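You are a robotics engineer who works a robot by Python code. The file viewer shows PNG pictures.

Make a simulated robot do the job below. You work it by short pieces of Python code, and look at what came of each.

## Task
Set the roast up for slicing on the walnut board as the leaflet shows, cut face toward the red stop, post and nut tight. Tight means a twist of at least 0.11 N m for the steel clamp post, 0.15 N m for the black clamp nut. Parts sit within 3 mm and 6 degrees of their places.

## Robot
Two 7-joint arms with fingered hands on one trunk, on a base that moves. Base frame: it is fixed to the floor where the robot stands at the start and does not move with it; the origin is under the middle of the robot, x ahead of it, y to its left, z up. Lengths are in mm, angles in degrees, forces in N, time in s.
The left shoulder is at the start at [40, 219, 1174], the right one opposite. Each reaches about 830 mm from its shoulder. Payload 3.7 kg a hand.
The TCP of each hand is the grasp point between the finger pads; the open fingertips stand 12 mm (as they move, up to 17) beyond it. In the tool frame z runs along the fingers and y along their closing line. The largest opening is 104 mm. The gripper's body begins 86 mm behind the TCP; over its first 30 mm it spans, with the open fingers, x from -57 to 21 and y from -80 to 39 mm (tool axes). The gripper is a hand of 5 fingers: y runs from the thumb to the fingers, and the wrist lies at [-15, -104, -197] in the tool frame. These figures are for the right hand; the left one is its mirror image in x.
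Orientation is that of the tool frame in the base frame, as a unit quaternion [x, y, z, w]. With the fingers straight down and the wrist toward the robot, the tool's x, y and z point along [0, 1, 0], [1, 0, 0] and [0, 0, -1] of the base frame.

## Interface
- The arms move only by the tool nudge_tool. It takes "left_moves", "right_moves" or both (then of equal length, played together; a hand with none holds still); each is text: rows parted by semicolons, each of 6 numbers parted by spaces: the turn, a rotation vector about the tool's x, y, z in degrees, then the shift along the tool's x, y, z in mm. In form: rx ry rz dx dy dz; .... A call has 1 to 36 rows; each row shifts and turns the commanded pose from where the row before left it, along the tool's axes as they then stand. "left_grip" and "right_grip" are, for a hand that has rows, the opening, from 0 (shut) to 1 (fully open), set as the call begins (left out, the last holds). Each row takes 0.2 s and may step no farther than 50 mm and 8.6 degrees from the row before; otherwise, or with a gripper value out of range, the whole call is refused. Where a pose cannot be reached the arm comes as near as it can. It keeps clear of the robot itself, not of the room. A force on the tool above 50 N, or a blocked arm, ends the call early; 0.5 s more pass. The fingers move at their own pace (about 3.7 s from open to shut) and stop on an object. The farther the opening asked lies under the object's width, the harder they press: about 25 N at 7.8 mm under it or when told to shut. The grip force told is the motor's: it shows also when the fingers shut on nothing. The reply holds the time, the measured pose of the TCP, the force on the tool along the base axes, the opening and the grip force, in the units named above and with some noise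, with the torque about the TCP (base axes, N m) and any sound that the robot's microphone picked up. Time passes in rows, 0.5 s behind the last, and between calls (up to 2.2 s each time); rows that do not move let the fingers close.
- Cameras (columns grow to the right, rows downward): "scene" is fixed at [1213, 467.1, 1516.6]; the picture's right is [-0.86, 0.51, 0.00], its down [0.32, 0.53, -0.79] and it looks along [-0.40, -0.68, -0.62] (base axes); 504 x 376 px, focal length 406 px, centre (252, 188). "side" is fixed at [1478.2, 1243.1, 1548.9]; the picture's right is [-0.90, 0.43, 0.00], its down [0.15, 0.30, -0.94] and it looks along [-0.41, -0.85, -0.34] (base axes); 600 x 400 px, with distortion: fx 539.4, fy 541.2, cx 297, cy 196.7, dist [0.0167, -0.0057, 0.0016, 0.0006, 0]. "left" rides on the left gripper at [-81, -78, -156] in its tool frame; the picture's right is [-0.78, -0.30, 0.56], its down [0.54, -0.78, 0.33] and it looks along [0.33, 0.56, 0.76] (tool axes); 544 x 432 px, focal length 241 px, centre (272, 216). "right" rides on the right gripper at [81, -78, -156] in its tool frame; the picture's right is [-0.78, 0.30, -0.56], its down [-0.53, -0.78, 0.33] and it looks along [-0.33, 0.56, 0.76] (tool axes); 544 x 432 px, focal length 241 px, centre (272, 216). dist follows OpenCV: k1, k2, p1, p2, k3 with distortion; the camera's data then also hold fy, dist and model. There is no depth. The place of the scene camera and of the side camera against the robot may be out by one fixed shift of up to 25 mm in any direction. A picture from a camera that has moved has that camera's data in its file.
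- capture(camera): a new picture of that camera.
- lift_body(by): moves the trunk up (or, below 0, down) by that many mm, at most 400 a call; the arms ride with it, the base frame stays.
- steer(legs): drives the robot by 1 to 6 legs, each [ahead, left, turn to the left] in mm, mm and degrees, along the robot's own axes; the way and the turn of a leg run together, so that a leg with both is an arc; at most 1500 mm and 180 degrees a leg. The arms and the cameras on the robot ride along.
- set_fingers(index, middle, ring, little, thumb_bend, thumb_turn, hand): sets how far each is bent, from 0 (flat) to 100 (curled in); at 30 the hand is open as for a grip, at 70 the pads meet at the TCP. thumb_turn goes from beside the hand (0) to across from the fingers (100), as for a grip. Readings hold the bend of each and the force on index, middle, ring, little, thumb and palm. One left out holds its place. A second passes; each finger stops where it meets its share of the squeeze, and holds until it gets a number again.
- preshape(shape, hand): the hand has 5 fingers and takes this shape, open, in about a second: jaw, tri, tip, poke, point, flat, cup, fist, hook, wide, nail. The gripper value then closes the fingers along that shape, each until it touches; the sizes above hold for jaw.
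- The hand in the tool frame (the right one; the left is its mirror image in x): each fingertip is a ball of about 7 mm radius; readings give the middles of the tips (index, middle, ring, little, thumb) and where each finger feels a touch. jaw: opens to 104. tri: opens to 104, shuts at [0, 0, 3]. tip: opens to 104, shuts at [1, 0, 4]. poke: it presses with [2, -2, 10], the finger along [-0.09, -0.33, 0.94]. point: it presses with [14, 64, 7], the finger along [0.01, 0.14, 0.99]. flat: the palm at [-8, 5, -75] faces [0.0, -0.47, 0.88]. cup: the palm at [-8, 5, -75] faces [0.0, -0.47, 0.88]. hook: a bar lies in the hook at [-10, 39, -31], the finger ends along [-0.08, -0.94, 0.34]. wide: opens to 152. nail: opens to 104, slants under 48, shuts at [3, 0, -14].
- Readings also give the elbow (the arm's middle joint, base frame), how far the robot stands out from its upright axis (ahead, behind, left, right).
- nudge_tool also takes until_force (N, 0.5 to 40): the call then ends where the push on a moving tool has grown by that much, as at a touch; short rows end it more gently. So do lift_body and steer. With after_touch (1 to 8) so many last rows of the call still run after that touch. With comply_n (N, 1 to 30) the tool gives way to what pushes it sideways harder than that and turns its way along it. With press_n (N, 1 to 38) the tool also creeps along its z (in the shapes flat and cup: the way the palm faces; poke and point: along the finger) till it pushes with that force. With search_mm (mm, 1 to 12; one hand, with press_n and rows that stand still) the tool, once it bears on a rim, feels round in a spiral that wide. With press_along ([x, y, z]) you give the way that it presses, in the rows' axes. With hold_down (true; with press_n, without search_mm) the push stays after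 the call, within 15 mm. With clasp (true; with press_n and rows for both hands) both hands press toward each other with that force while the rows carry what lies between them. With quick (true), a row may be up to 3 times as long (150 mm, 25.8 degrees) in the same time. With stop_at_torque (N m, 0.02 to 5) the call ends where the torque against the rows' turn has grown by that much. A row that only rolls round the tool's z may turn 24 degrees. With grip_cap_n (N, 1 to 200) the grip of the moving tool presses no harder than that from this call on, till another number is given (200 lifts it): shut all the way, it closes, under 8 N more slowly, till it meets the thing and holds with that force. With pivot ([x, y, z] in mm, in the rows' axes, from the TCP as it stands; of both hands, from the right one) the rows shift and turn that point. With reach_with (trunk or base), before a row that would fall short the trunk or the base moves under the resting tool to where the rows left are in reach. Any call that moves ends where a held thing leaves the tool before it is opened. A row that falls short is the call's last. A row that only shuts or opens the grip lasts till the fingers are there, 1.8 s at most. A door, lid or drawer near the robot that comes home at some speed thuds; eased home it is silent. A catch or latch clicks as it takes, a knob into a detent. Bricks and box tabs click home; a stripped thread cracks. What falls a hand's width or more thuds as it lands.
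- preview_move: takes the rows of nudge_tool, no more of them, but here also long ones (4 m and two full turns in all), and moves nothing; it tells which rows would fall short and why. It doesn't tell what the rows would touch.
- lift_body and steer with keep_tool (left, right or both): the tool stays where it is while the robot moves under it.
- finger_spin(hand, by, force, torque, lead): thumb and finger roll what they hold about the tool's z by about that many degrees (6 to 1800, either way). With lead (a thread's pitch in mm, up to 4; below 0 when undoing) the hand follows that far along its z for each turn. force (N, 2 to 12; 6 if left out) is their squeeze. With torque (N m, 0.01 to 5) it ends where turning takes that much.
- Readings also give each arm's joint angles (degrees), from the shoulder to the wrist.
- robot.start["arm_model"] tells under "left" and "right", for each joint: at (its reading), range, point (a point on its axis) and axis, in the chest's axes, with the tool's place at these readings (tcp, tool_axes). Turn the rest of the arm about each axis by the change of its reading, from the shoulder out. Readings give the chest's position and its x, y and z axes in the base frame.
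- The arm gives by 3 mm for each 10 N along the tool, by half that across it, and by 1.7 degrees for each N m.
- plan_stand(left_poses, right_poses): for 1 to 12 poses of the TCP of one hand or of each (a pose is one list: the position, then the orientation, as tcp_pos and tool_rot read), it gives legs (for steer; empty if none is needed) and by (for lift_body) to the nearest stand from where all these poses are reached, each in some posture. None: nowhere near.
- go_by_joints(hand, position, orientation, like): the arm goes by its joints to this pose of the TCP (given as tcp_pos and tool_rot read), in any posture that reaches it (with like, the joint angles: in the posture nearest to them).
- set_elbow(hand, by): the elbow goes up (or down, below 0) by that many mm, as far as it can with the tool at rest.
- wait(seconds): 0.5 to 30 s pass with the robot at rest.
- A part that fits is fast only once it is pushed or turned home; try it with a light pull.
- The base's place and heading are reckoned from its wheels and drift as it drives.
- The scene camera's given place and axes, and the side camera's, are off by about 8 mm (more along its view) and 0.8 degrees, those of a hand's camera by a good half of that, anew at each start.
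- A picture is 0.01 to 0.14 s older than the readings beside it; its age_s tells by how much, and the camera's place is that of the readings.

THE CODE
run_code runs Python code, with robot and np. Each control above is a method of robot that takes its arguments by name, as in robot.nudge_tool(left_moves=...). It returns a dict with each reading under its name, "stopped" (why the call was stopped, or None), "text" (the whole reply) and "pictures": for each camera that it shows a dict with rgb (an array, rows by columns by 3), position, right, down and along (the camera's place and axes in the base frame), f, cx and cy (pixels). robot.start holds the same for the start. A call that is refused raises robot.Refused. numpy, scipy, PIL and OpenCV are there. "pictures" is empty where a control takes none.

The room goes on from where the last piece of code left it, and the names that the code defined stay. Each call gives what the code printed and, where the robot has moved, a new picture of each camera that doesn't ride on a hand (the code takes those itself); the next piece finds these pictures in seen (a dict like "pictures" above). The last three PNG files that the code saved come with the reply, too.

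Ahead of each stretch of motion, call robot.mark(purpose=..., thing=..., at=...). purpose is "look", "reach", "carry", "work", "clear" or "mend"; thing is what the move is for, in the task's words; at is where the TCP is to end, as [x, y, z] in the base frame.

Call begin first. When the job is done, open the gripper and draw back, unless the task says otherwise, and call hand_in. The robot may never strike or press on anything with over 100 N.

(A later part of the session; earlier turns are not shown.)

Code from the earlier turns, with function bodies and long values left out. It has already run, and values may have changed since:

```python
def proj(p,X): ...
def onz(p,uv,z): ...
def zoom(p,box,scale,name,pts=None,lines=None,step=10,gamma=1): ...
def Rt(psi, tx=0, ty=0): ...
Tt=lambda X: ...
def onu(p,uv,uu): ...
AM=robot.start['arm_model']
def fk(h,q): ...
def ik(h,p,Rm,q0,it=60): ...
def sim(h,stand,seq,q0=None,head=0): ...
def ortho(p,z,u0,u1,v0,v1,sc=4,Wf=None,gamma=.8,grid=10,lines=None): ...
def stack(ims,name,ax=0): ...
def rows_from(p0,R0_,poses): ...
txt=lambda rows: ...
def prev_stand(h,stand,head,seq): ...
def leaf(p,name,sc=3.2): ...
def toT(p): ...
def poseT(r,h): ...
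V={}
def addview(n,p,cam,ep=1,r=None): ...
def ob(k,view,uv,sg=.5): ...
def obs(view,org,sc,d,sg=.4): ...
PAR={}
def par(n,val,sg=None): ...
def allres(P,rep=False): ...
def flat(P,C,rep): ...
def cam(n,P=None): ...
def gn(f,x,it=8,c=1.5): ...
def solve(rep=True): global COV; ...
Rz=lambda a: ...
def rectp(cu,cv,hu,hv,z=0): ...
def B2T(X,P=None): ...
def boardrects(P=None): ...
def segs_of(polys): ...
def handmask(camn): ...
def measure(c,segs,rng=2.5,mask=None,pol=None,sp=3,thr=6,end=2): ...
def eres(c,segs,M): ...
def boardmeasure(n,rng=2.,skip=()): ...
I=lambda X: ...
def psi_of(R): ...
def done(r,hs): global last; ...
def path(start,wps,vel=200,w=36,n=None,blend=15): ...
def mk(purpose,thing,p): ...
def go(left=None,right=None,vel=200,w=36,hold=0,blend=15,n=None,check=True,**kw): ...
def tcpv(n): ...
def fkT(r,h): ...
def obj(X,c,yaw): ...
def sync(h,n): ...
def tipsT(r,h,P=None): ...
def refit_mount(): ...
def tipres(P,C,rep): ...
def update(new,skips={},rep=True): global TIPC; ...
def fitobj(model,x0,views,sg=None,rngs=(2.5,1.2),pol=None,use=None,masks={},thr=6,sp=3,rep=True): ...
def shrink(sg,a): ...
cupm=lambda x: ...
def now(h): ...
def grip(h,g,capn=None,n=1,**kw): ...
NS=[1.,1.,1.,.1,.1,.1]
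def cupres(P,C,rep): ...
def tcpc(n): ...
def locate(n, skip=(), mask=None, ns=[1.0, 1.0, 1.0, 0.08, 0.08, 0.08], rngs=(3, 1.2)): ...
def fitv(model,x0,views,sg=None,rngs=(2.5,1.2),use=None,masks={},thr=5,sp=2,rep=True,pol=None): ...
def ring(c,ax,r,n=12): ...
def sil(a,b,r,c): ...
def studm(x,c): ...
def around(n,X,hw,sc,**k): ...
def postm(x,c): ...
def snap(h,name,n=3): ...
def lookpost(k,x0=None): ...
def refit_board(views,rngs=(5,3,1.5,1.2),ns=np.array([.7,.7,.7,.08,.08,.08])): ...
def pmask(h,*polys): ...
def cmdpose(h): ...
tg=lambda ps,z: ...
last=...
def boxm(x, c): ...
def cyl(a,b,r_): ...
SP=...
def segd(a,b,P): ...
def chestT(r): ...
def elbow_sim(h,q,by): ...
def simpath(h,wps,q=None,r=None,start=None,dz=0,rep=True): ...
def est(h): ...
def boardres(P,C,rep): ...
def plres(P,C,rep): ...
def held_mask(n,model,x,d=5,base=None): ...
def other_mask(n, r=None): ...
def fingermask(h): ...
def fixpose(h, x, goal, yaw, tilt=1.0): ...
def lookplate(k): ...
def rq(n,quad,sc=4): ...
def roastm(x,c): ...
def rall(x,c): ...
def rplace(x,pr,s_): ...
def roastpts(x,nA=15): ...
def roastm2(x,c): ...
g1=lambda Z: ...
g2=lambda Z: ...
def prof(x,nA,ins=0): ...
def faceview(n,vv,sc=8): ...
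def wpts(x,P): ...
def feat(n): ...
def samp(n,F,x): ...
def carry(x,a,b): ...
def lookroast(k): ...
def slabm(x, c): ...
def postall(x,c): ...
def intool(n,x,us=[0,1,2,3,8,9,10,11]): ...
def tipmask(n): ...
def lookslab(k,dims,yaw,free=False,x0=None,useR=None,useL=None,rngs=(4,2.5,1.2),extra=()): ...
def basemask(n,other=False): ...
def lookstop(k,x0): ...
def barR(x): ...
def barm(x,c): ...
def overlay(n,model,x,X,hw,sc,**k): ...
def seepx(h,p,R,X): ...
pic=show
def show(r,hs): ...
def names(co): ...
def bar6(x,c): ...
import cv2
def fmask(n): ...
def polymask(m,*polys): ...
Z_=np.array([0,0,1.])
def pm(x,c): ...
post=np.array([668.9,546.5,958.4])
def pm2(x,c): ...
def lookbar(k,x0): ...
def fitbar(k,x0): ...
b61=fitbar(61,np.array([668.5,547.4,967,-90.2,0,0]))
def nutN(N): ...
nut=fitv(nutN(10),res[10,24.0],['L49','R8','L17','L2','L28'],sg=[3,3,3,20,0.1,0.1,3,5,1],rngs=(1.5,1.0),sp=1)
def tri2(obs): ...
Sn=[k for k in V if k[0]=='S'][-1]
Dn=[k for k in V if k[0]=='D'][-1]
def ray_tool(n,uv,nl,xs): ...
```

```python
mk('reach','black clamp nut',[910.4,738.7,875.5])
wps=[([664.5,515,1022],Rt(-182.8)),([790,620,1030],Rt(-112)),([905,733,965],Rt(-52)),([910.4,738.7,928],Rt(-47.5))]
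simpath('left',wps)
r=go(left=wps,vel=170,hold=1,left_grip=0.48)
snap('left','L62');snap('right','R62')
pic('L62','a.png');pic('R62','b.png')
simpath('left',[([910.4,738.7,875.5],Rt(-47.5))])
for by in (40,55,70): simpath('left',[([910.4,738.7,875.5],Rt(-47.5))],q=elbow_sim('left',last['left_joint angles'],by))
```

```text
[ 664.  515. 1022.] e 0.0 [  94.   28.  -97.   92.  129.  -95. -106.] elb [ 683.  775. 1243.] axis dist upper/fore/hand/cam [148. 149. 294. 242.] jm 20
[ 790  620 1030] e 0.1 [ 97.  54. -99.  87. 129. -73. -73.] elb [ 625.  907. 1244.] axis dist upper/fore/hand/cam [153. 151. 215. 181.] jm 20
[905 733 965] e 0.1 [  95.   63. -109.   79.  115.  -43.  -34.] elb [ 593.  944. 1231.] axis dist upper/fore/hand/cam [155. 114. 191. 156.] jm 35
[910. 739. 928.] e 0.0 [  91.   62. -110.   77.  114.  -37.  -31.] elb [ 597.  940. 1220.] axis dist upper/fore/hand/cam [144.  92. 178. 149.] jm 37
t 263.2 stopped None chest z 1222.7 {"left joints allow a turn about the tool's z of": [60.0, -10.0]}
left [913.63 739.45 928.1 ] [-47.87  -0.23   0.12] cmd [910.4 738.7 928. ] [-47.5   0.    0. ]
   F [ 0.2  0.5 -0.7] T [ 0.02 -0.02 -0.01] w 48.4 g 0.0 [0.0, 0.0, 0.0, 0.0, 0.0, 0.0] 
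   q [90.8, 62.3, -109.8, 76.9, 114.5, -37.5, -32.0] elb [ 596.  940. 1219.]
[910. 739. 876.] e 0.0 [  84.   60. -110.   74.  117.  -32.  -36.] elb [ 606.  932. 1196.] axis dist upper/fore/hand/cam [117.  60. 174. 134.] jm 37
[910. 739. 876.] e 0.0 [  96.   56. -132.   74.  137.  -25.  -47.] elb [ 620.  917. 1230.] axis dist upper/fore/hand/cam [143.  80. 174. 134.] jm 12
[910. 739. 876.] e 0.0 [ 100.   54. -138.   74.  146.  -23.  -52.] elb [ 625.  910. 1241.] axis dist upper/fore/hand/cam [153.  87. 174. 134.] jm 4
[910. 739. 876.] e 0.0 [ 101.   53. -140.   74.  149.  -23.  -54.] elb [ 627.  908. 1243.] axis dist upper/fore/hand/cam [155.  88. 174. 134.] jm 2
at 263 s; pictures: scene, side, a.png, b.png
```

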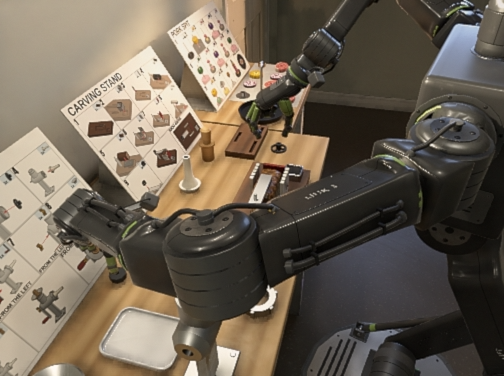

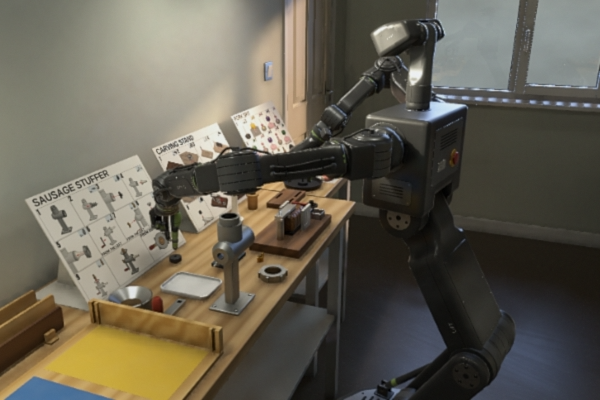

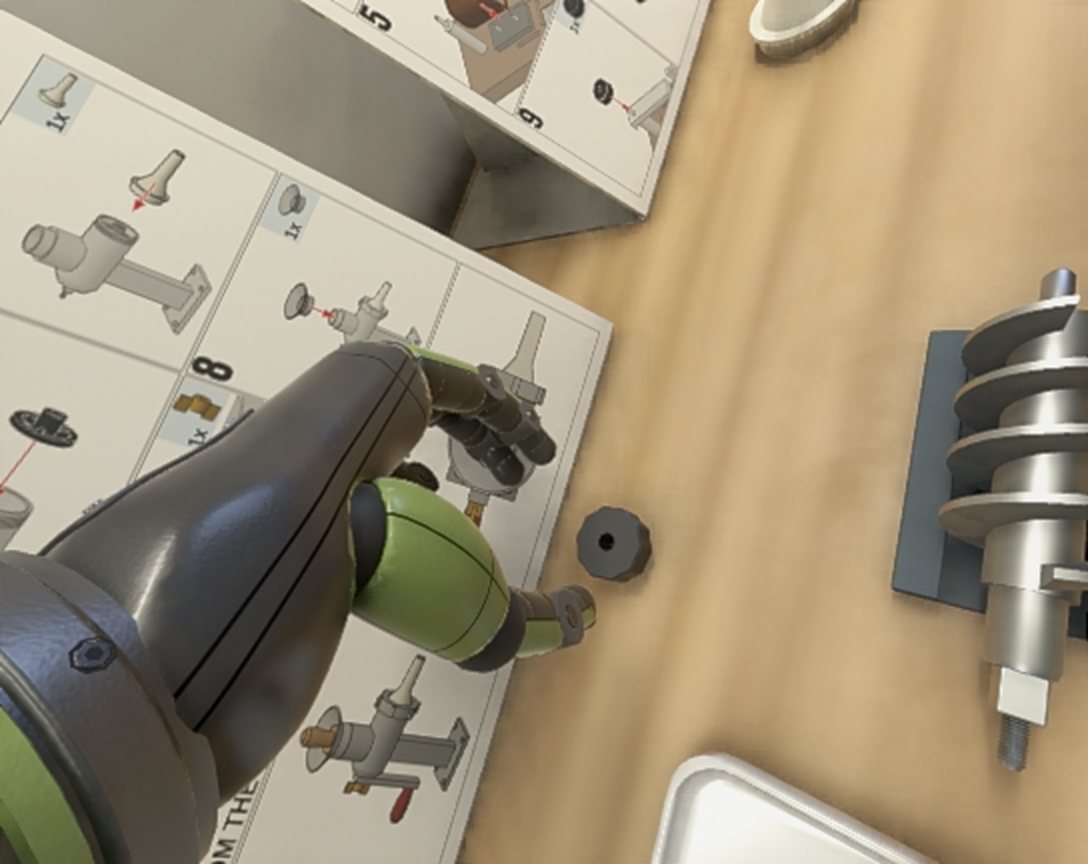

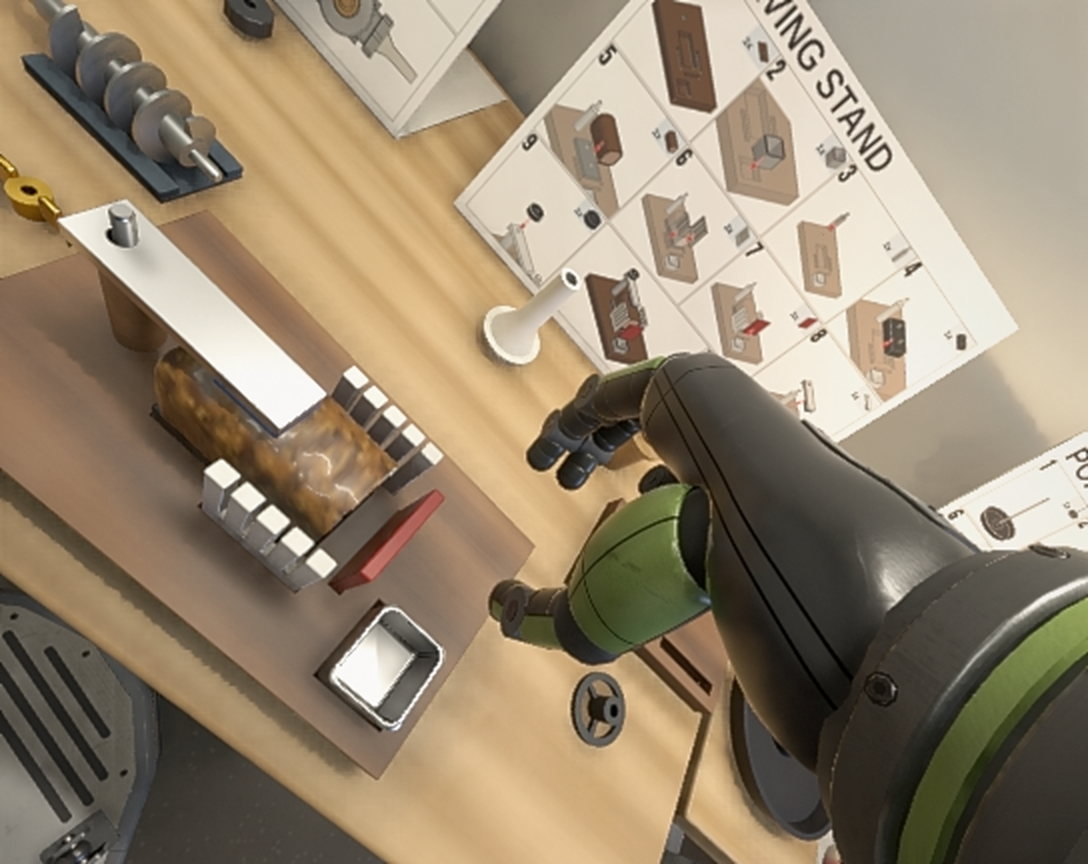

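```python
mR2=polymask(fmask('R62'),[[50,210],[135,190],[340,360],[450,450],[450,500],[340,600],[290,600],[140,420],[100,340]],[[310,675],[380,595],[450,650],[395,735]])
locate('R62',skip=(1,5),mask=mR2)
stm=np.zeros((432,544),np.uint8);cv2.circle(stm,(62,108),12,1,-1)
b62=fitv(bar6,b61,['L61','R62'],sg=[3,3,3,4,3,3],use={'L61':[0,1,2,3],'R62':[0,1,2,3]},masks={'L61':fmask('L61'),'R62':stm},rngs=(3,1.2))
b63=fitv(lambda x,c:barm(np.r_[x[:6],13.9,x[6],x[7],8,4.7],c),np.r_[b62,96,13],['L61','R62'],sg=[3,3,3,4,3,3,2,1],use={'L61':[0,1,2,3],'R62':[0,1,2,3]},masks={'L61':fmask('L61'),'R62':stm},rngs=(1.5,1.2))
par('n_L62',np.zeros(6),NS)
ND=np.array([16.3,12.5,3.8]);nm10=nutN(10)
def nut6(x,c): return nm10(np.r_[x[:6],ND],c)
n62=fitv(nut6,np.r_[nut[:4],0,0],['L62'],sg=[3,3,1.0,10,0.1,0.1],rngs=(4,2.5,1.2),sp=1)
p_,R_=tcpc('L62');print(p_,R_.inv().apply(n62[:3]-p_))
stack([around('R62',b62[:3]-[0,25,0],50,6,gamma=1,lines=list(bar6(b62,cam('R62')))[:12]+list(pm2(post,cam('R62')))),overlay('L62',nut6,n62,nut[:3],30,10,gamma=0.55)],'a.png',1)
zoom(seen['side'],(140,130,330,270),6,'b.png',gamma=0.6)
```

```text
R62 n [-0.38 -0.69  1.11  0.04 -0.04 -0.03] 192 rms 0.17 tcp [ 681.61  351.79 1019.34] [14.79 -0.09 -0.07]
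fit [667.85 547.2  968.23 -90.18   1.08   0.42] +- [0.04 0.05 0.18 0.06 0.24 0.13] {'L61': (80, 0.27), 'R62': (165, 0.18)}
fit [667.84 547.09 968.19 -90.1    1.22   0.2   95.73  12.93] +- [0.04 0.06 0.18 0.07 0.25 0.15 0.12 0.03] {'L61': (81, 0.25), 'R62': (164, 0.16)}
fit [909.65 738.67 879.01  23.91   0.05   0.36] +- [0.21 0.05 0.42 0.7  0.1  0.15] {'L62': (153, 0.37)}
[913.38 739.36 928.79] [-3.33 -2.22 49.77]
at 263 s; pictures: a.png, b.png
```

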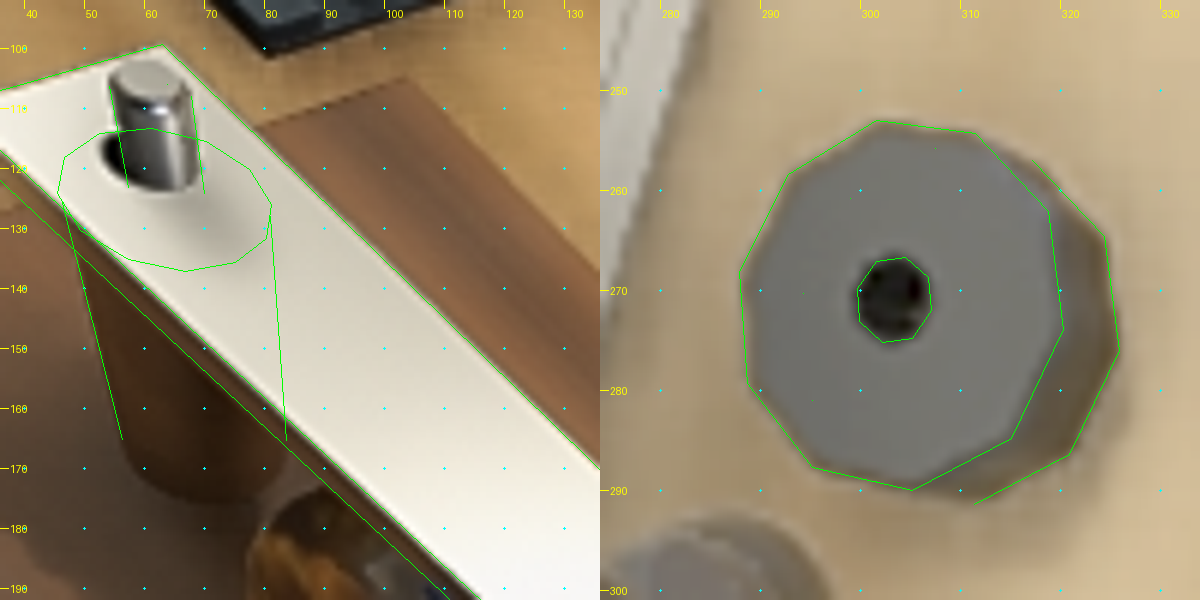

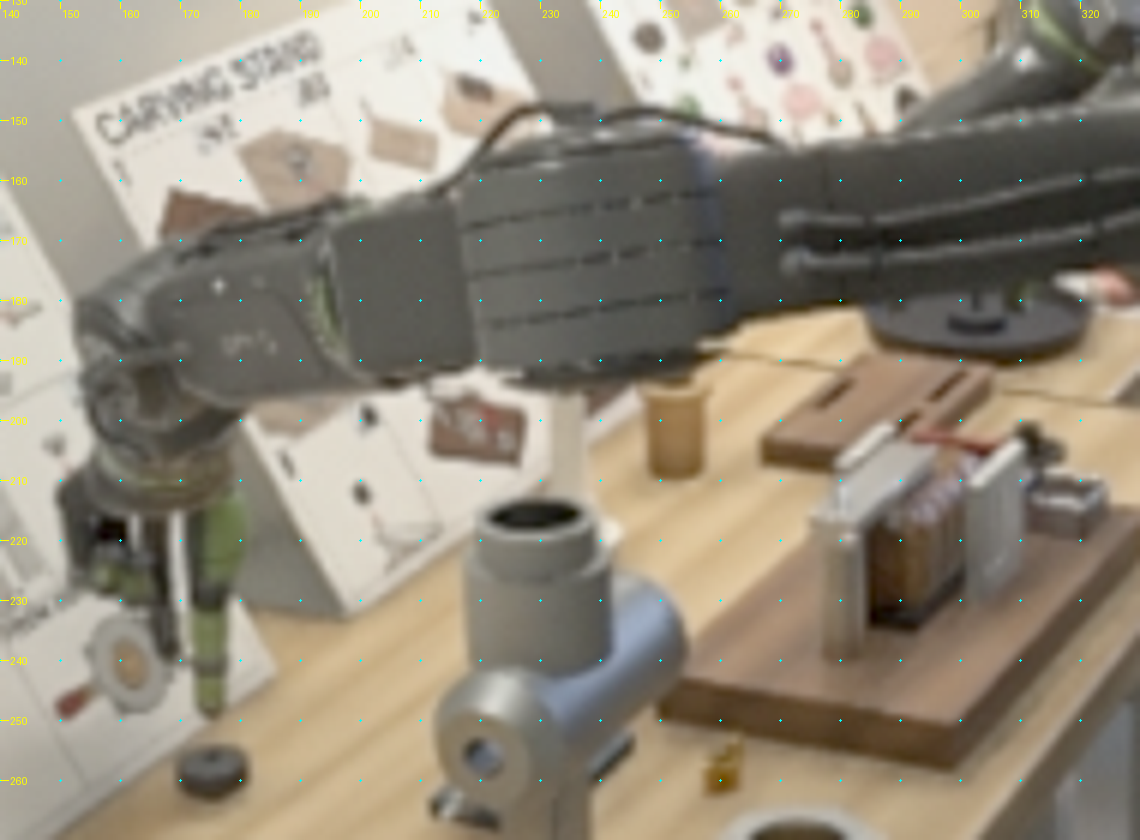

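```python
r=robot.set_elbow(hand='left',by=45);done(r,['left'])
r=robot.preshape(shape='tip',hand='left');done(r,['left']);print(r['left_fingertips'])
simpath('left',[([908,737,876],Rt(-47.5))])
snap('left','L63');par('n_L63',np.zeros(6),NS)
n63=fitv(nut6,np.r_[nut[:4],0,0],['L63'],sg=[3,3,1.0,10,0.1,0.1],rngs=(4,2.5,1.2),sp=1)
p_,R_=tcpc('L63');print(p_,R_.inv().apply(n63[:3]-p_))
pic('L63','a.png')
```

```text
t 264.3 stopped None chest z 1225.7 {}
left [914.13 739.25 928.6 ] [-47.87  -0.22   0.24] cmd [910.4 738.7 928. ] [-47.5   0.    0. ]
   F [-0.07  0.07 -0.4 ] T [-0.01  0.01  0.02] w 48.4 g 0.1 [0.0, 0.0, 0.1, 0.0, 0.0, 0.1] 
   q [106.8, 56.7, -137.3, 76.7, 137.2, -28.4, -44.0] elb [ 606.  922. 1267.]
t 265.2 stopped None chest z 1225.7 {}
left [913.56 739.52 928.1 ] [-47.87  -0.23   0.12] cmd [910.4 738.7 928. ] [-47.5   0.    0. ]
   F [0.12 0.99 0.3 ] T [-0.    0.01  0.02] w 90.6 g 0.0 [0.1, 0.0, 0.1, 0.0, 0.2, 0.0] 
   q [106.7, 56.7, -137.2, 76.7, 137.0, -28.5, -43.8] elb [ 607.  922. 1265.]
[[-1.0, 57.6, 2.8], [8.7, -3.9, -42.3], [24.3, -7.1, -56.8], [37.1, -9.3, -62.3], [-0.3, -58.3, 2.3]]
[908 737 876] e 0.0 [  97.   55. -134.   74.  139.  -24.  -48.] elb [ 622.  915. 1236.] axis dist upper/fore/hand/cam [149.  83. 172. 133.] jm 10
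fit [909.8  738.63 878.58  23.8    0.04   0.34] +- [0.21 0.05 0.42 0.71 0.1  0.15] {'L63': (151, 0.35)}
[913.36 739.44 928.72] [-3.31 -2.   50.13]
at 267 s; pictures: scene, side, a.png
```

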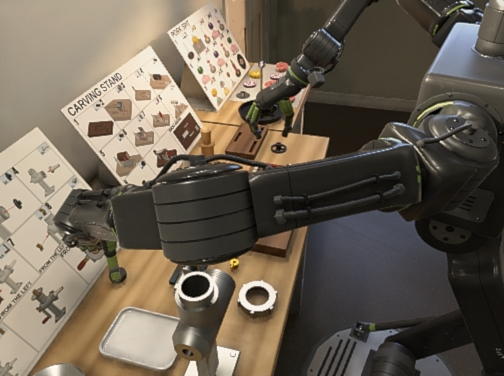

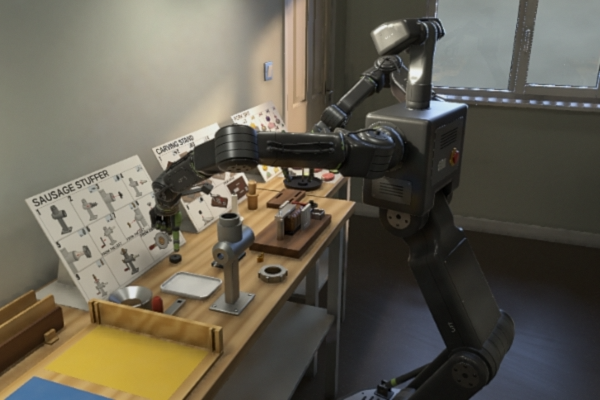

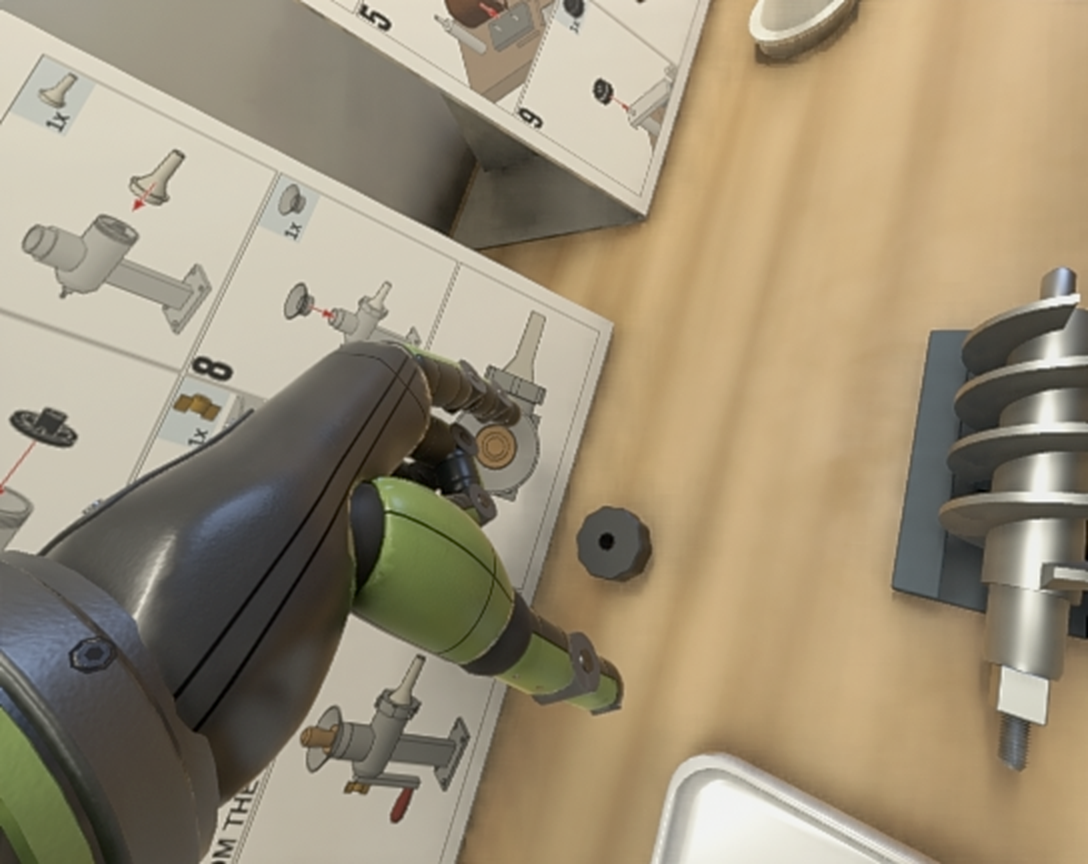

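```python
r=go(left=[([909.3,737.6,887],Rt(-47.7))],vel=24,hold=1,left_grip=0.46,until_force=4)
print(r['left_fingertips'])
snap('left','L64');par('n_L64',np.zeros(6),NS)
def tmask(n):
    h=V[n]['cam']; r_=V[n]['r']; c_=cam(n); p_,R_=tcpc(n)
    m=np.zeros((432,544),np.uint8)
    cv2.fillPoly(m,[np.array([[0,262],[168,165],[225,170],[252,188],[240,212],[254,250],[250,285],[258,300],[258,335],[235,342],[185,315],[115,405],[100,432],[0,432]],np.int32)],1)
    for i,k,wd in ((0,(242,192),24),(4,(245,312),34)):
        q=proj(c_,p_+R_.apply(r_[h+'_fingertips'][i])).ravel()[:2]
        cv2.line(m,tuple(int(round(v)) for v in q),k,1,wd)
    return m
n64=fitv(nut6,n63,['L64'],sg=[3,3,1.5,10,0.1,0.1],rngs=(4,2.5,1.2),sp=1,masks={'L64':tmask('L64')})
p_,R_=tcpc('L64');print(p_,R_.inv().apply(n64[:3]-p_))
nn=fitv(nm10,np.r_[n64,ND],['L63','L64'],sg=[3,3,3,10,0.1,0.1,1,2,1],rngs=(1.5,1.2),sp=1,masks={'L64':tmask('L64')});print(R_.inv().apply(nn[:3]-p_))
around('L64',n64[:3],50,8,gamma=0.6,lines=list(nut6(n64,cam('L64'))),pts=[p_+R_.apply(t) for t in r['left_fingertips']]).save('a.png')
```

```text
t 272.0 stopped None chest z 1223.9 {"left joints allow a turn about the tool's z of": [50.0, -10.0]}
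left [912.07 739.85 888.2 ] [-47.87  -0.23   0.12] cmd [909.3 737.6 887. ] [-47.7   0.    0. ]
   F [-0.22  0.35  0.5 ] T [-0.02 -0.01  0.02] w 47.6 g 0.1 [0.1, 0.1, 0.1, 0.1, 0.0, 0.0] 
   q [92.5, 58.5, -122.0, 74.1, 126.7, -29.0, -40.6] elb [ 608.  926. 1221.]
[[0.7, 30.8, 4.4], [9.1, -4.3, -46.7], [24.3, -7.1, -56.8], [37.1, -9.3, -62.3], [0.8, -31.9, 3.2]]
fit [907.72 738.96 877.4   24.39   0.22   0.58] +- [0.2  0.04 0.31 0.63 0.12 0.13] {'L64': (167, 0.42)}
[910.63 738.73 887.08] [-2.01 -2.16  9.67]
fit [907.09 738.9  878.48  25.16   0.55   0.67  16.16  13.09   3.98] +- [0.45 0.04 0.67 0.54 0.14 0.1  0.07 0.18 0.08] {'L63': (79, 0.63), 'L64': (168, 0.38)}
[-2.52 -2.54  8.59]
at 272 s; pictures: scene, side, a.png
```

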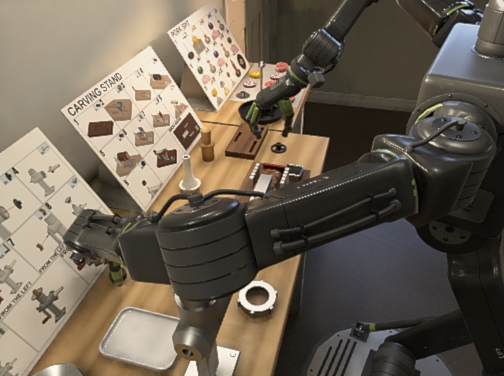

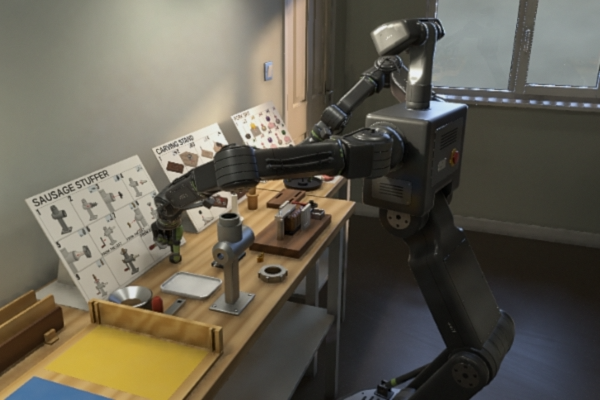

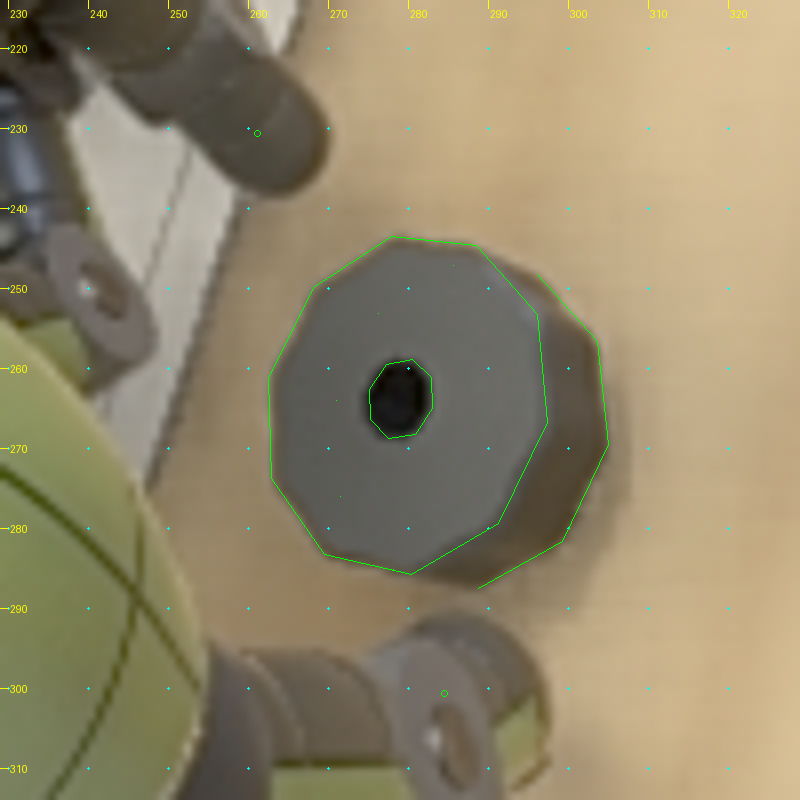

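```python
simpath('left',[([909,738,876.5],Rt(-47.7))])
r=go(left=[([907.3,736.4,875.7],Rt(-47.7))],vel=24,until_force=3,left_grip=0.42)
snap('left','L65');par('n_L65',np.zeros(6),NS)
n65=fitv(nut6,n64,['L65'],sg=[3,3,1.5,10,0.1,0.1],rngs=(4,2.5,1.2),sp=1,masks={'L65':tmask('L65')})
p_,R_=tcpc('L65');e_=R_.inv().apply(n65[:3]-p_);print(p_,e_)
if not r['stopped'] and abs(e_[0]-0.5)<1.6:
    r=grip('left',0.0,12)
    snap('left','L66');par('n_L66',np.zeros(6),NS)
    n66=fitv(nut6,n65,['L66'],sg=[3,3,1.5,10,4,4],rngs=(4,2.5,1.2),sp=1,masks={'L66':tmask('L66')})
    p_,R_=tcpc('L66');print(p_,R_.inv().apply(n66[:3]-p_))
    around('L66',n66[:3],50,8,gamma=0.6,lines=list(nut6(n66,cam('L66'))),pts=[p_+R_.apply(t) for t in r['left_fingertips']]).save('a.png')
```

```text
[909. 738. 876.] e 0.0 [  91.   58. -122.   73.  127.  -28.  -41.] elb [ 612.  924. 1215.] axis dist upper/fore/hand/cam [132.  71. 173. 133.] jm 25
t 273.2 stopped None chest z 1223.9 {"left joints allow a turn about the tool's z of": [50.0, -10.0]}
left [909.71 737.4  876.1 ] [-47.87  -0.23   0.12] cmd [907.3 736.4 875.7] [-47.7   0.    0. ]
   F [ 0.78 -0.06  0.5 ] T [ 0.01 -0.03  0.02] w 42.5 g 0.1 [0.1, 0.1, 0.0, 0.0, 0.1, 0.1] 
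   q [90.6, 58.2, -121.3, 73.8, 126.8, -27.8, -41.3] elb [ 608.  925. 1217.]
fit [908.55 738.62 879.43  23.61   0.35   0.44] +- [0.22 0.04 0.32 0.62 0.11 0.11] {'L65': (147, 0.42)}
[909.86 737.11 876.82] [ 0.06 -1.98 -2.62]
t 274.7 stopped None chest z 1223.9 {"left joints allow a turn about the tool's z of": [50.0, -10.0]}
left [909.72 736.84 876.2 ] [-47.87  -0.23   0.12] cmd [907.3 736.4 875.7] [-47.7   0.    0. ]
   F [ 0.11 -0.03  0.13] T [0.03 0.01 0.01] w 27.2 g 10.6 [9.0, 0.1, 0.0, 0.0, 8.7, 0.0] [[0.7, 15.1, 4.3], None, None, None, [1.2, -17.9, 2.5]]
   q [90.7, 58.2, -121.5, 74.0, 126.6, -27.7, -41.0] elb [ 608.  925. 1217.]
   tips [[-0.5, 20.4, 4.3], [8.7, -3.3, -52.9], [24.8, -6.9, -60.4], [35.9, -7.7, -67.4], [0.3, -22.8, 4.0]]
fit [908.19 739.2  878.61  24.92   1.96  -0.35] +- [0.32 0.07 0.47 0.86 0.63 0.48] {'L66': (88, 0.38)}
[908.71 736.24 876.16] [ 1.61 -2.53 -2.46]
at 275 s; pictures: scene, side, a.png
```

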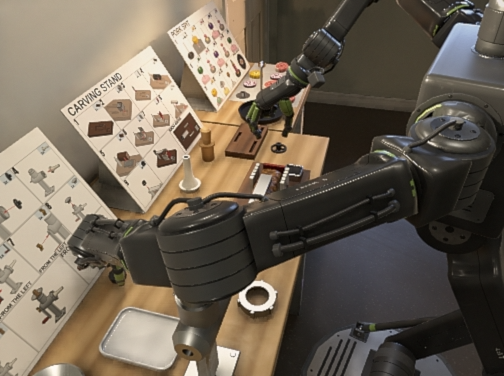

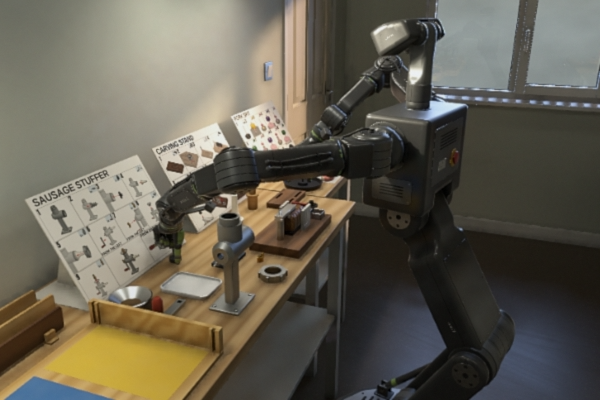

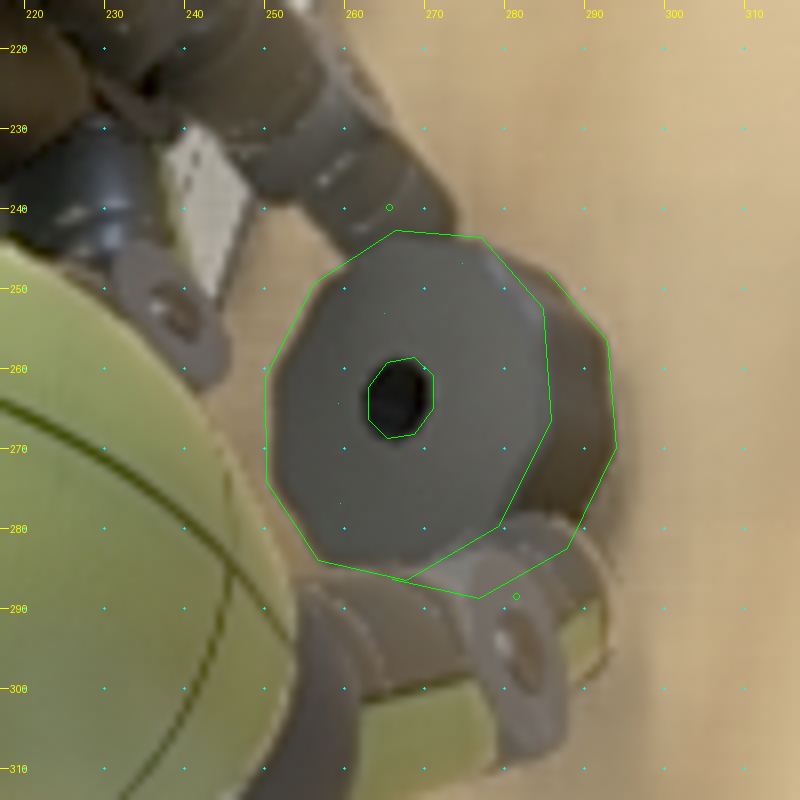

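```python
mk('carry','black clamp nut',[669.3,544.2,990])
wps=[([905,734,950],Rt(-47.7)),([800,650,1025],Rt(-50)),([680,553,1028],Rt(-52)),([669.4,544.2,1005],Rt(-52))]
simpath('left',wps)
r=go(left=wps,vel=150,hold=2)
snap('left','L67');snap('right','R67')
pic('L67','a.png');pic('R67','b.png')
```

```text
[905 734 950] e 0.0 [ 104.   61. -126.   80.  121.  -34.  -31.] elb [ 598.  938. 1252.] axis dist upper/fore/hand/cam [135.  72. 171. 131.] jm 21
[ 800  650 1025] e 0.1 [ 127.   64. -136.  112.   95.  -37.    7.] elb [ 564.  957. 1302.] axis dist upper/fore/hand/cam [176. 118. 170. 158.] jm 11
[ 680  553 1028] e 0.1 [ 127.   54. -132.  136.   66.  -41.   54.] elb [ 594.  916. 1332.] axis dist upper/fore/hand/cam [227. 167. 178. 192.] jm 8
[ 669.  544. 1005.] e 0.0 [ 121.   52. -131.  137.   56.  -42.   62.] elb [ 609.  905. 1320.] axis dist upper/fore/hand/cam [223. 194. 231. 245.] jm 7
t 278.9 stopped None chest z 1225.3 {"left joints allow a turn about the tool's z of": [220.0, -110.0]}
left [ 670.78  546.74 1003.6 ] [-51.88  -0.01  -0.11] cmd [ 669.4  544.2 1005. ] [-52.   0.   0.]
   F [ 0.03  0.01 -0.23] T [ 0.   -0.03 -0.02] w 27.2 g 12.1 [11.4, 0.1, 0.1, 0.1, 11.0, 0.0] [[-0.1, 16.5, 4.7], None, None, None, [1.2, -16.9, 2.8]]
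   q [112.4, 56.7, -120.6, 137.6, 58.2, -47.6, 55.9] elb [ 603.  922. 1287.]
at 279 s; pictures: scene, side, a.png, b.png
```

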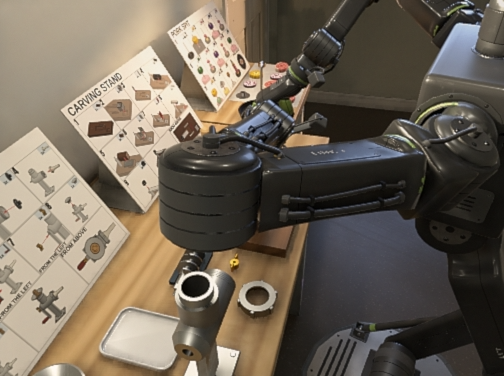

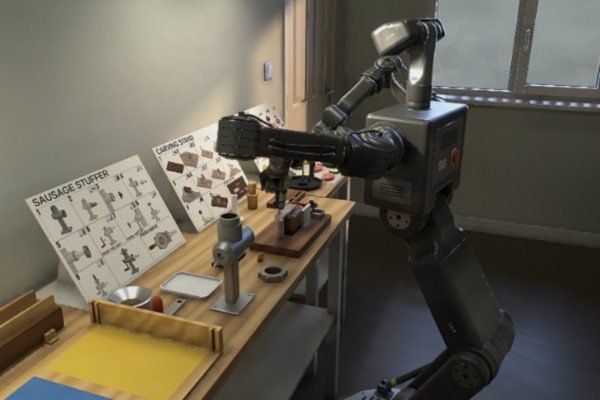

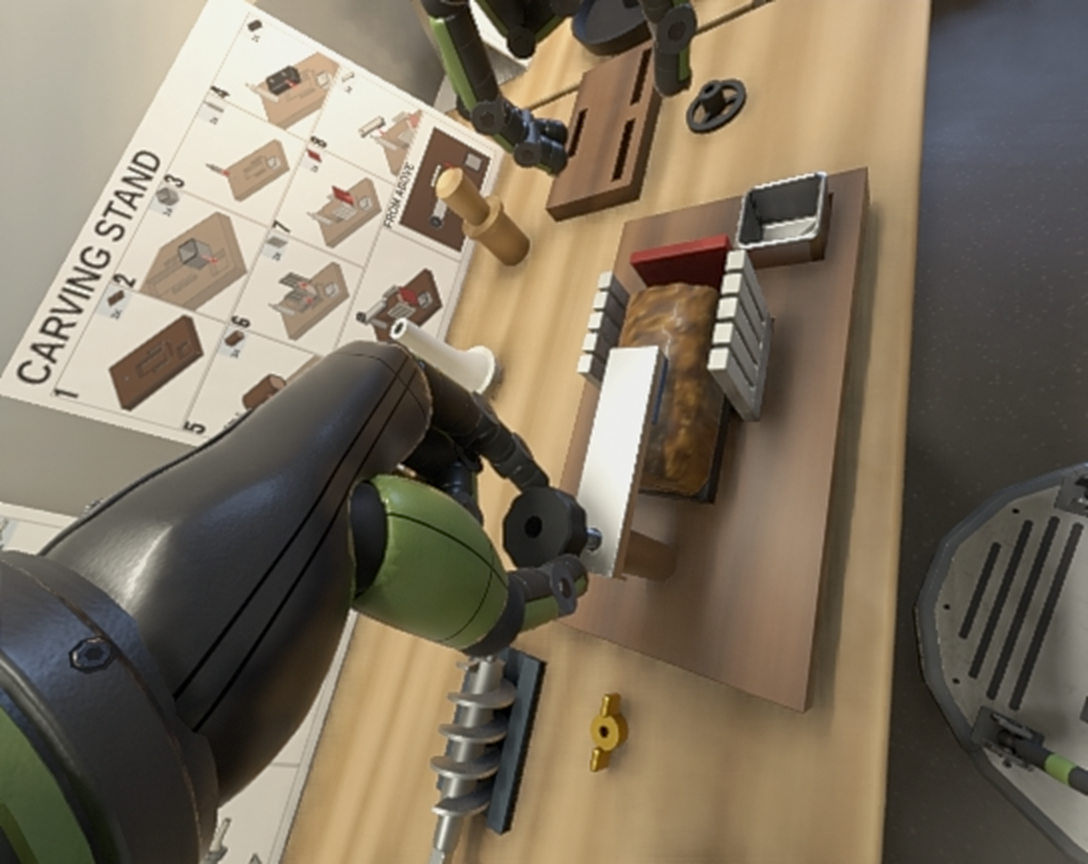

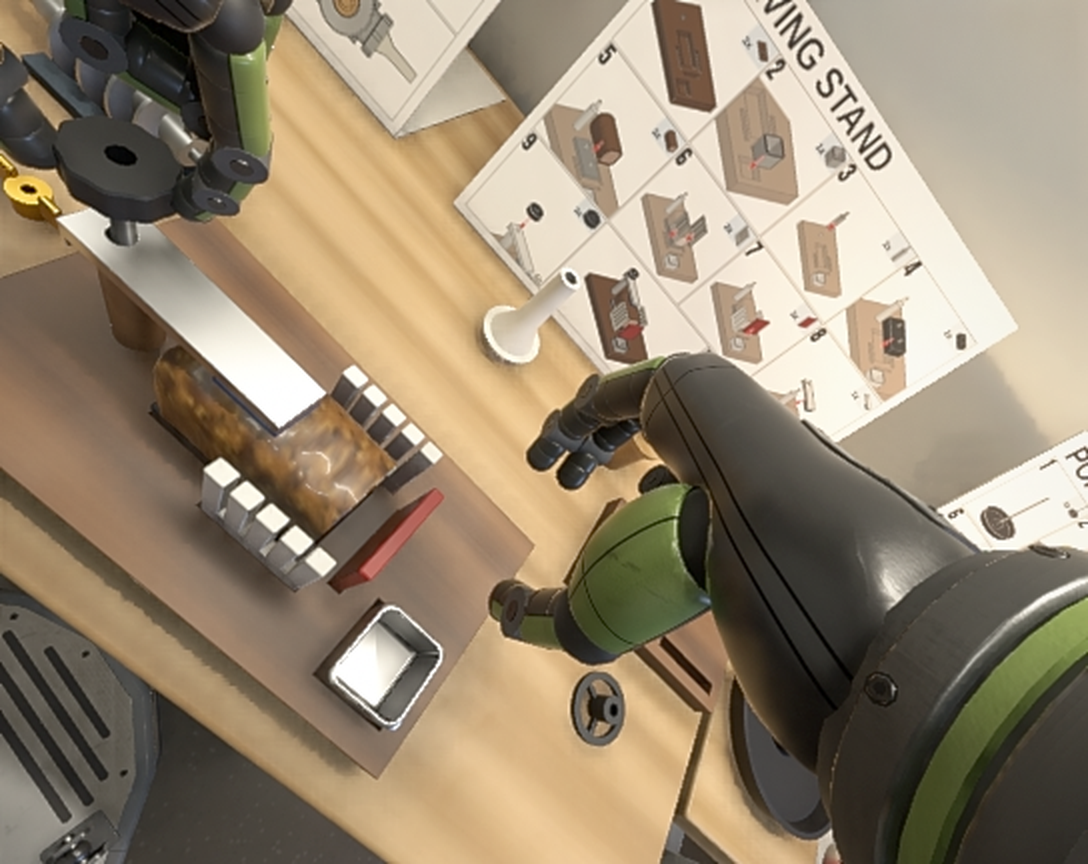

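```python
mL3=polymask(tmask('L67'),[[500,480],[560,470],[600,345],[575,375],[595,265],[640,240],[735,230],[740,175],[835,165],[835,260],[775,270],[775,420],[720,505],[680,585],[580,615],[500,640]])
mR3=polymask(mR2,[[0,0],[300,0],[275,190],[235,230],[150,235],[60,215],[0,170]])
nR=polymask(np.zeros((432,544),np.uint8),[[0,0],[300,0],[275,190],[235,230],[172,225],[172,160],[140,112],[65,112],[58,170],[0,170]])
def looknut(k,x0,free=False,hub=True):
    L_,Rn='L%d'%k,'R%d'%k
    if L_ not in V: snap('left',L_);snap('right',Rn)
    locate(L_,skip=(1,5),mask=mL3);locate(Rn,skip=(1,5),mask=mR3)
    p_,R_=tcpc(L_);tp=[p_+R_.apply(V[L_]['r']['left_fingertips'][i]) for i in (0,4)]
    mr=np.zeros((432,544),np.uint8)
    for t,s_ in zip(tp,(1,-1)):
        a_=proj(cam(Rn),t).ravel()[:2];b_=proj(cam(Rn),t+R_.apply([0,15*s_,-15])).ravel()[:2]
        cv2.line(mr,tuple(int(v) for v in a_),tuple(int(v) for v in b_),1,32)
    ms={L_:tmask(L_),Rn:mr}
    x=fitv(nut6,x0,[L_,Rn],sg=[3,3,3,20,4,4],rngs=(4,2.5,1.2),sp=1,masks=ms,thr=3)
    if free: fitv(nm10,np.r_[x,ND],[L_,Rn],sg=[3,3,3,20,4,4,1,2,1],rngs=(1.5,1.2),sp=1,masks=ms,thr=3)
    print('in tool',R_.inv().apply(x[:3]-p_))
    ims=[around(n,x[:3]-[0,0,10],42,7,gamma=0.55,lines=list(nut6(x,cam(n)))+list(pm2(post,cam(n)))[12:],pts=tp) for n in (L_,Rn)]
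    stack(ims,'a.png',1);return x
n67=looknut(67,carry(n66,'L66','L67') if 'n_L67' in PAR else np.array([670.5,548.5,1005.5,20.5,0,0]),True)
bm={n:held_mask(n,nut6,n67,6) for n in ('L67','R67')}
b67=fitv(bar6,b62,['L67','R67'],sg=[3,3,3,4,3,3],use={'L67':[0,1,2,3],'R67':[0,1,2,3]},masks=bm,rngs=(3,1.2))
for n in ('L67','R67'): fitv(pm2,post[:2],[n],sg=[1,1],use={n:[12,13]},masks={n:np.maximum(bm[n],held_mask(n,bar6,b67,5))})
```

```text
L67 n [ 0.35 -0.36 -0.42 -0.    0.01 -0.05] 171 rms 0.32 tcp [ 671.3   546.47 1004.87] [-51.9   -0.09  -0.12]
R67 n [-0.    0.02  0.8   0.01 -0.03 -0.02] 184 rms 0.23 tcp [ 681.69  351.35 1019.35] [14.79 -0.02 -0.07]
fit [ 673.4   548.5  1004.25   20.48    2.12    2.81] +- [0.05 0.06 0.09 0.44 0.21 0.21] {'L67': (82, 0.4), 'R67': (202, 0.48)}
fit [ 673.72  548.84 1003.96   20.5     1.89    3.55   16.34   12.91    4.23] +- [0.07 0.07 0.11 0.43 0.26 0.25 0.05 0.11 0.05] {'L67': (84, 0.43), 'R67': (209, 0.47)}
in tool [ 2.9  -0.31  0.62]
fit [668.67 547.79 965.77 -90.31  -0.57   0.4 ] +- [0.1  0.07 0.25 0.09 0.27 0.18] {'L67': (106, 0.16), 'R67': (149, 0.16)}
fit [669.58 546.85] +- [0.85 0.17] {'L67': (9, 0.13)}
fit [668.89 546.5 ] +- [0.49 0.88] {'R67': (9, 0.18)}
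at 279 s; pictures: a.png
```

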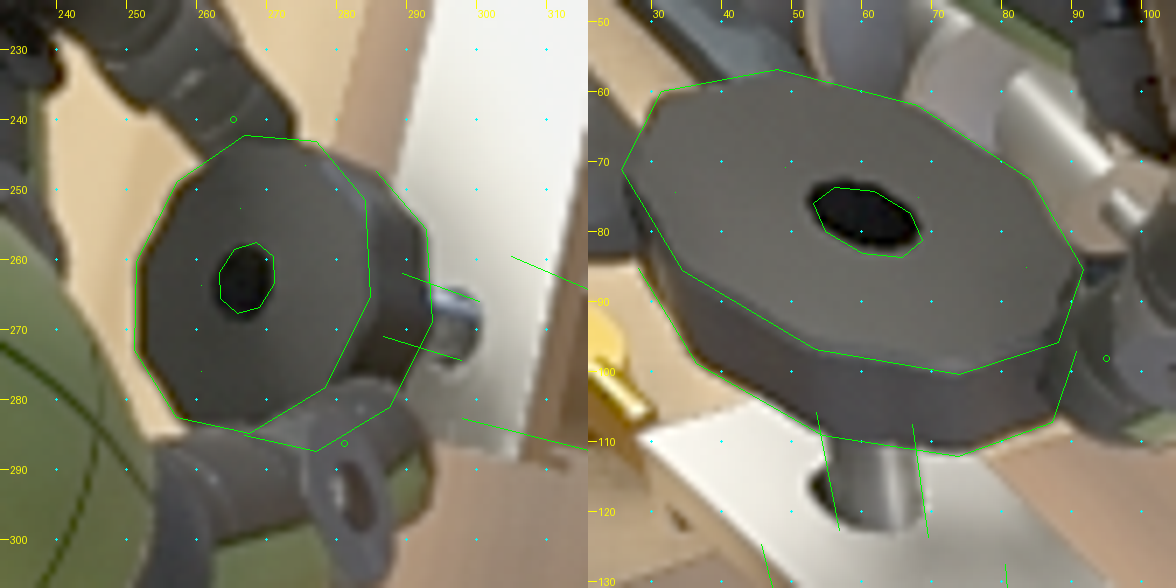

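```python
def holec(n,uv,rad):
    im=cam(n)['rgb'].astype(float).mean(2);uv=np.array(uv,float)
    for _ in range(4):
        yy,xx_=np.mgrid[0:432,0:544];m=(xx_-uv[0])**2+(yy-uv[1])**2<rad**2
        lo,hi=np.percentile(im[m],5),np.percentile(im[m],75)
        w_=np.clip(((lo*0.3+hi*0.7)-im)/(0.45*(hi-lo)),0,1)*m
        uv=np.array([(w_*xx_).sum(),(w_*yy).sum()])/w_.sum()
    return uv
hl=holec('L67',(266.5,263),8);hr=holec('R67',(60,77),12);print(hl,hr,proj(cam('L67'),n67[:3]),proj(cam('R67'),n67[:3]))
for off in (0,0.5): print(off,tri2([('L67',hl+off),('R67',hr+off)]))
def studm(x,c): return np.array(sil(np.array([x[0],x[1],968.]),np.array([x[0],x[1],980.5]),x[2],c))
s1=fitv(studm,[669,546.5,4],['L67','R62'],sg=[2,2,0.3],masks={'L67':held_mask('L67',nut6,n67,1)},rngs=(2,1.2),sp=1)
s2=fitv(studm,[669,546.5,4],['L67','R67'],sg=[2,2,0.3],masks={n:held_mask(n,nut6,n67,1) for n in ('L67','R67')},rngs=(2,1.2),sp=1)
s3=fitv(studm,[669,546.5,4],['L49','R50','L61','R62'],sg=[2,2,0.3],rngs=(2,1.2),sp=1)
hh=fitv(lambda x,c:ring(np.array(x[:3]),Z_,x[3],10),np.r_[n67[:3],4.2],['L67','R67'],rngs=(2,1.2),sp=1,thr=3)
p_,R_=tcpc('L67');print(R_.inv().apply(hh[:3]-p_))
ND=np.array([16.2,12.5,4.2])
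n67=looknut(67,np.r_[hh[:3],20.5,0,0],True)
```

```text
[266.15 263.06] [59.89 77.2 ] [267.26 262.72] [61.1 78.8]
0 [ 673.2   548.97 1005.46]
0.5 [ 673.56  549.23 1004.45]
fit [668.67 546.14   3.89] +- [0.17 0.25 0.06] {'L67': (2, 0.28), 'R62': (19, 0.2)}
fit [668.73 546.17   3.93] +- [0.18 0.25 0.08] {'L67': (2, 0.28), 'R67': (11, 0.29)}
fit [669.6  547.49   3.96] +- [0.11 0.15 0.03] {'L49': (16, 0.33), 'R50': (19, 0.24), 'L61': (16, 0.43), 'R62': (19, 0.18)}
fit [ 673.54  549.16 1004.46    4.17] +- [0.1  0.1  0.15 0.04] {'L67': (20, 0.12), 'R67': (32, 0.1)}
[ 3.42 -0.73  0.41]
L67 n [ 0.35 -0.36 -0.42 -0.    0.01 -0.05] 171 rms 0.32 tcp [ 671.3   546.47 1004.87] [-51.9   -0.09  -0.12]
R67 n [-0.    0.02  0.8   0.01 -0.03 -0.02] 184 rms 0.23 tcp [ 681.69  351.35 1019.35] [14.79 -0.02 -0.07]
fit [ 673.38  548.52 1004.27   20.7     2.48    3.03] +- [0.05 0.06 0.09 0.44 0.22 0.21] {'L67': (88, 0.44), 'R67': (209, 0.49)}
fit [ 673.8   548.89 1003.89   20.83    1.8     3.83   16.37   12.9     4.33] +- [0.07 0.07 0.1  0.43 0.26 0.25 0.05 0.11 0.05] {'L67': (83, 0.41), 'R67': (209, 0.44)}
in tool [ 2.9  -0.33  0.6 ]
at 279 s; pictures: a.png
```

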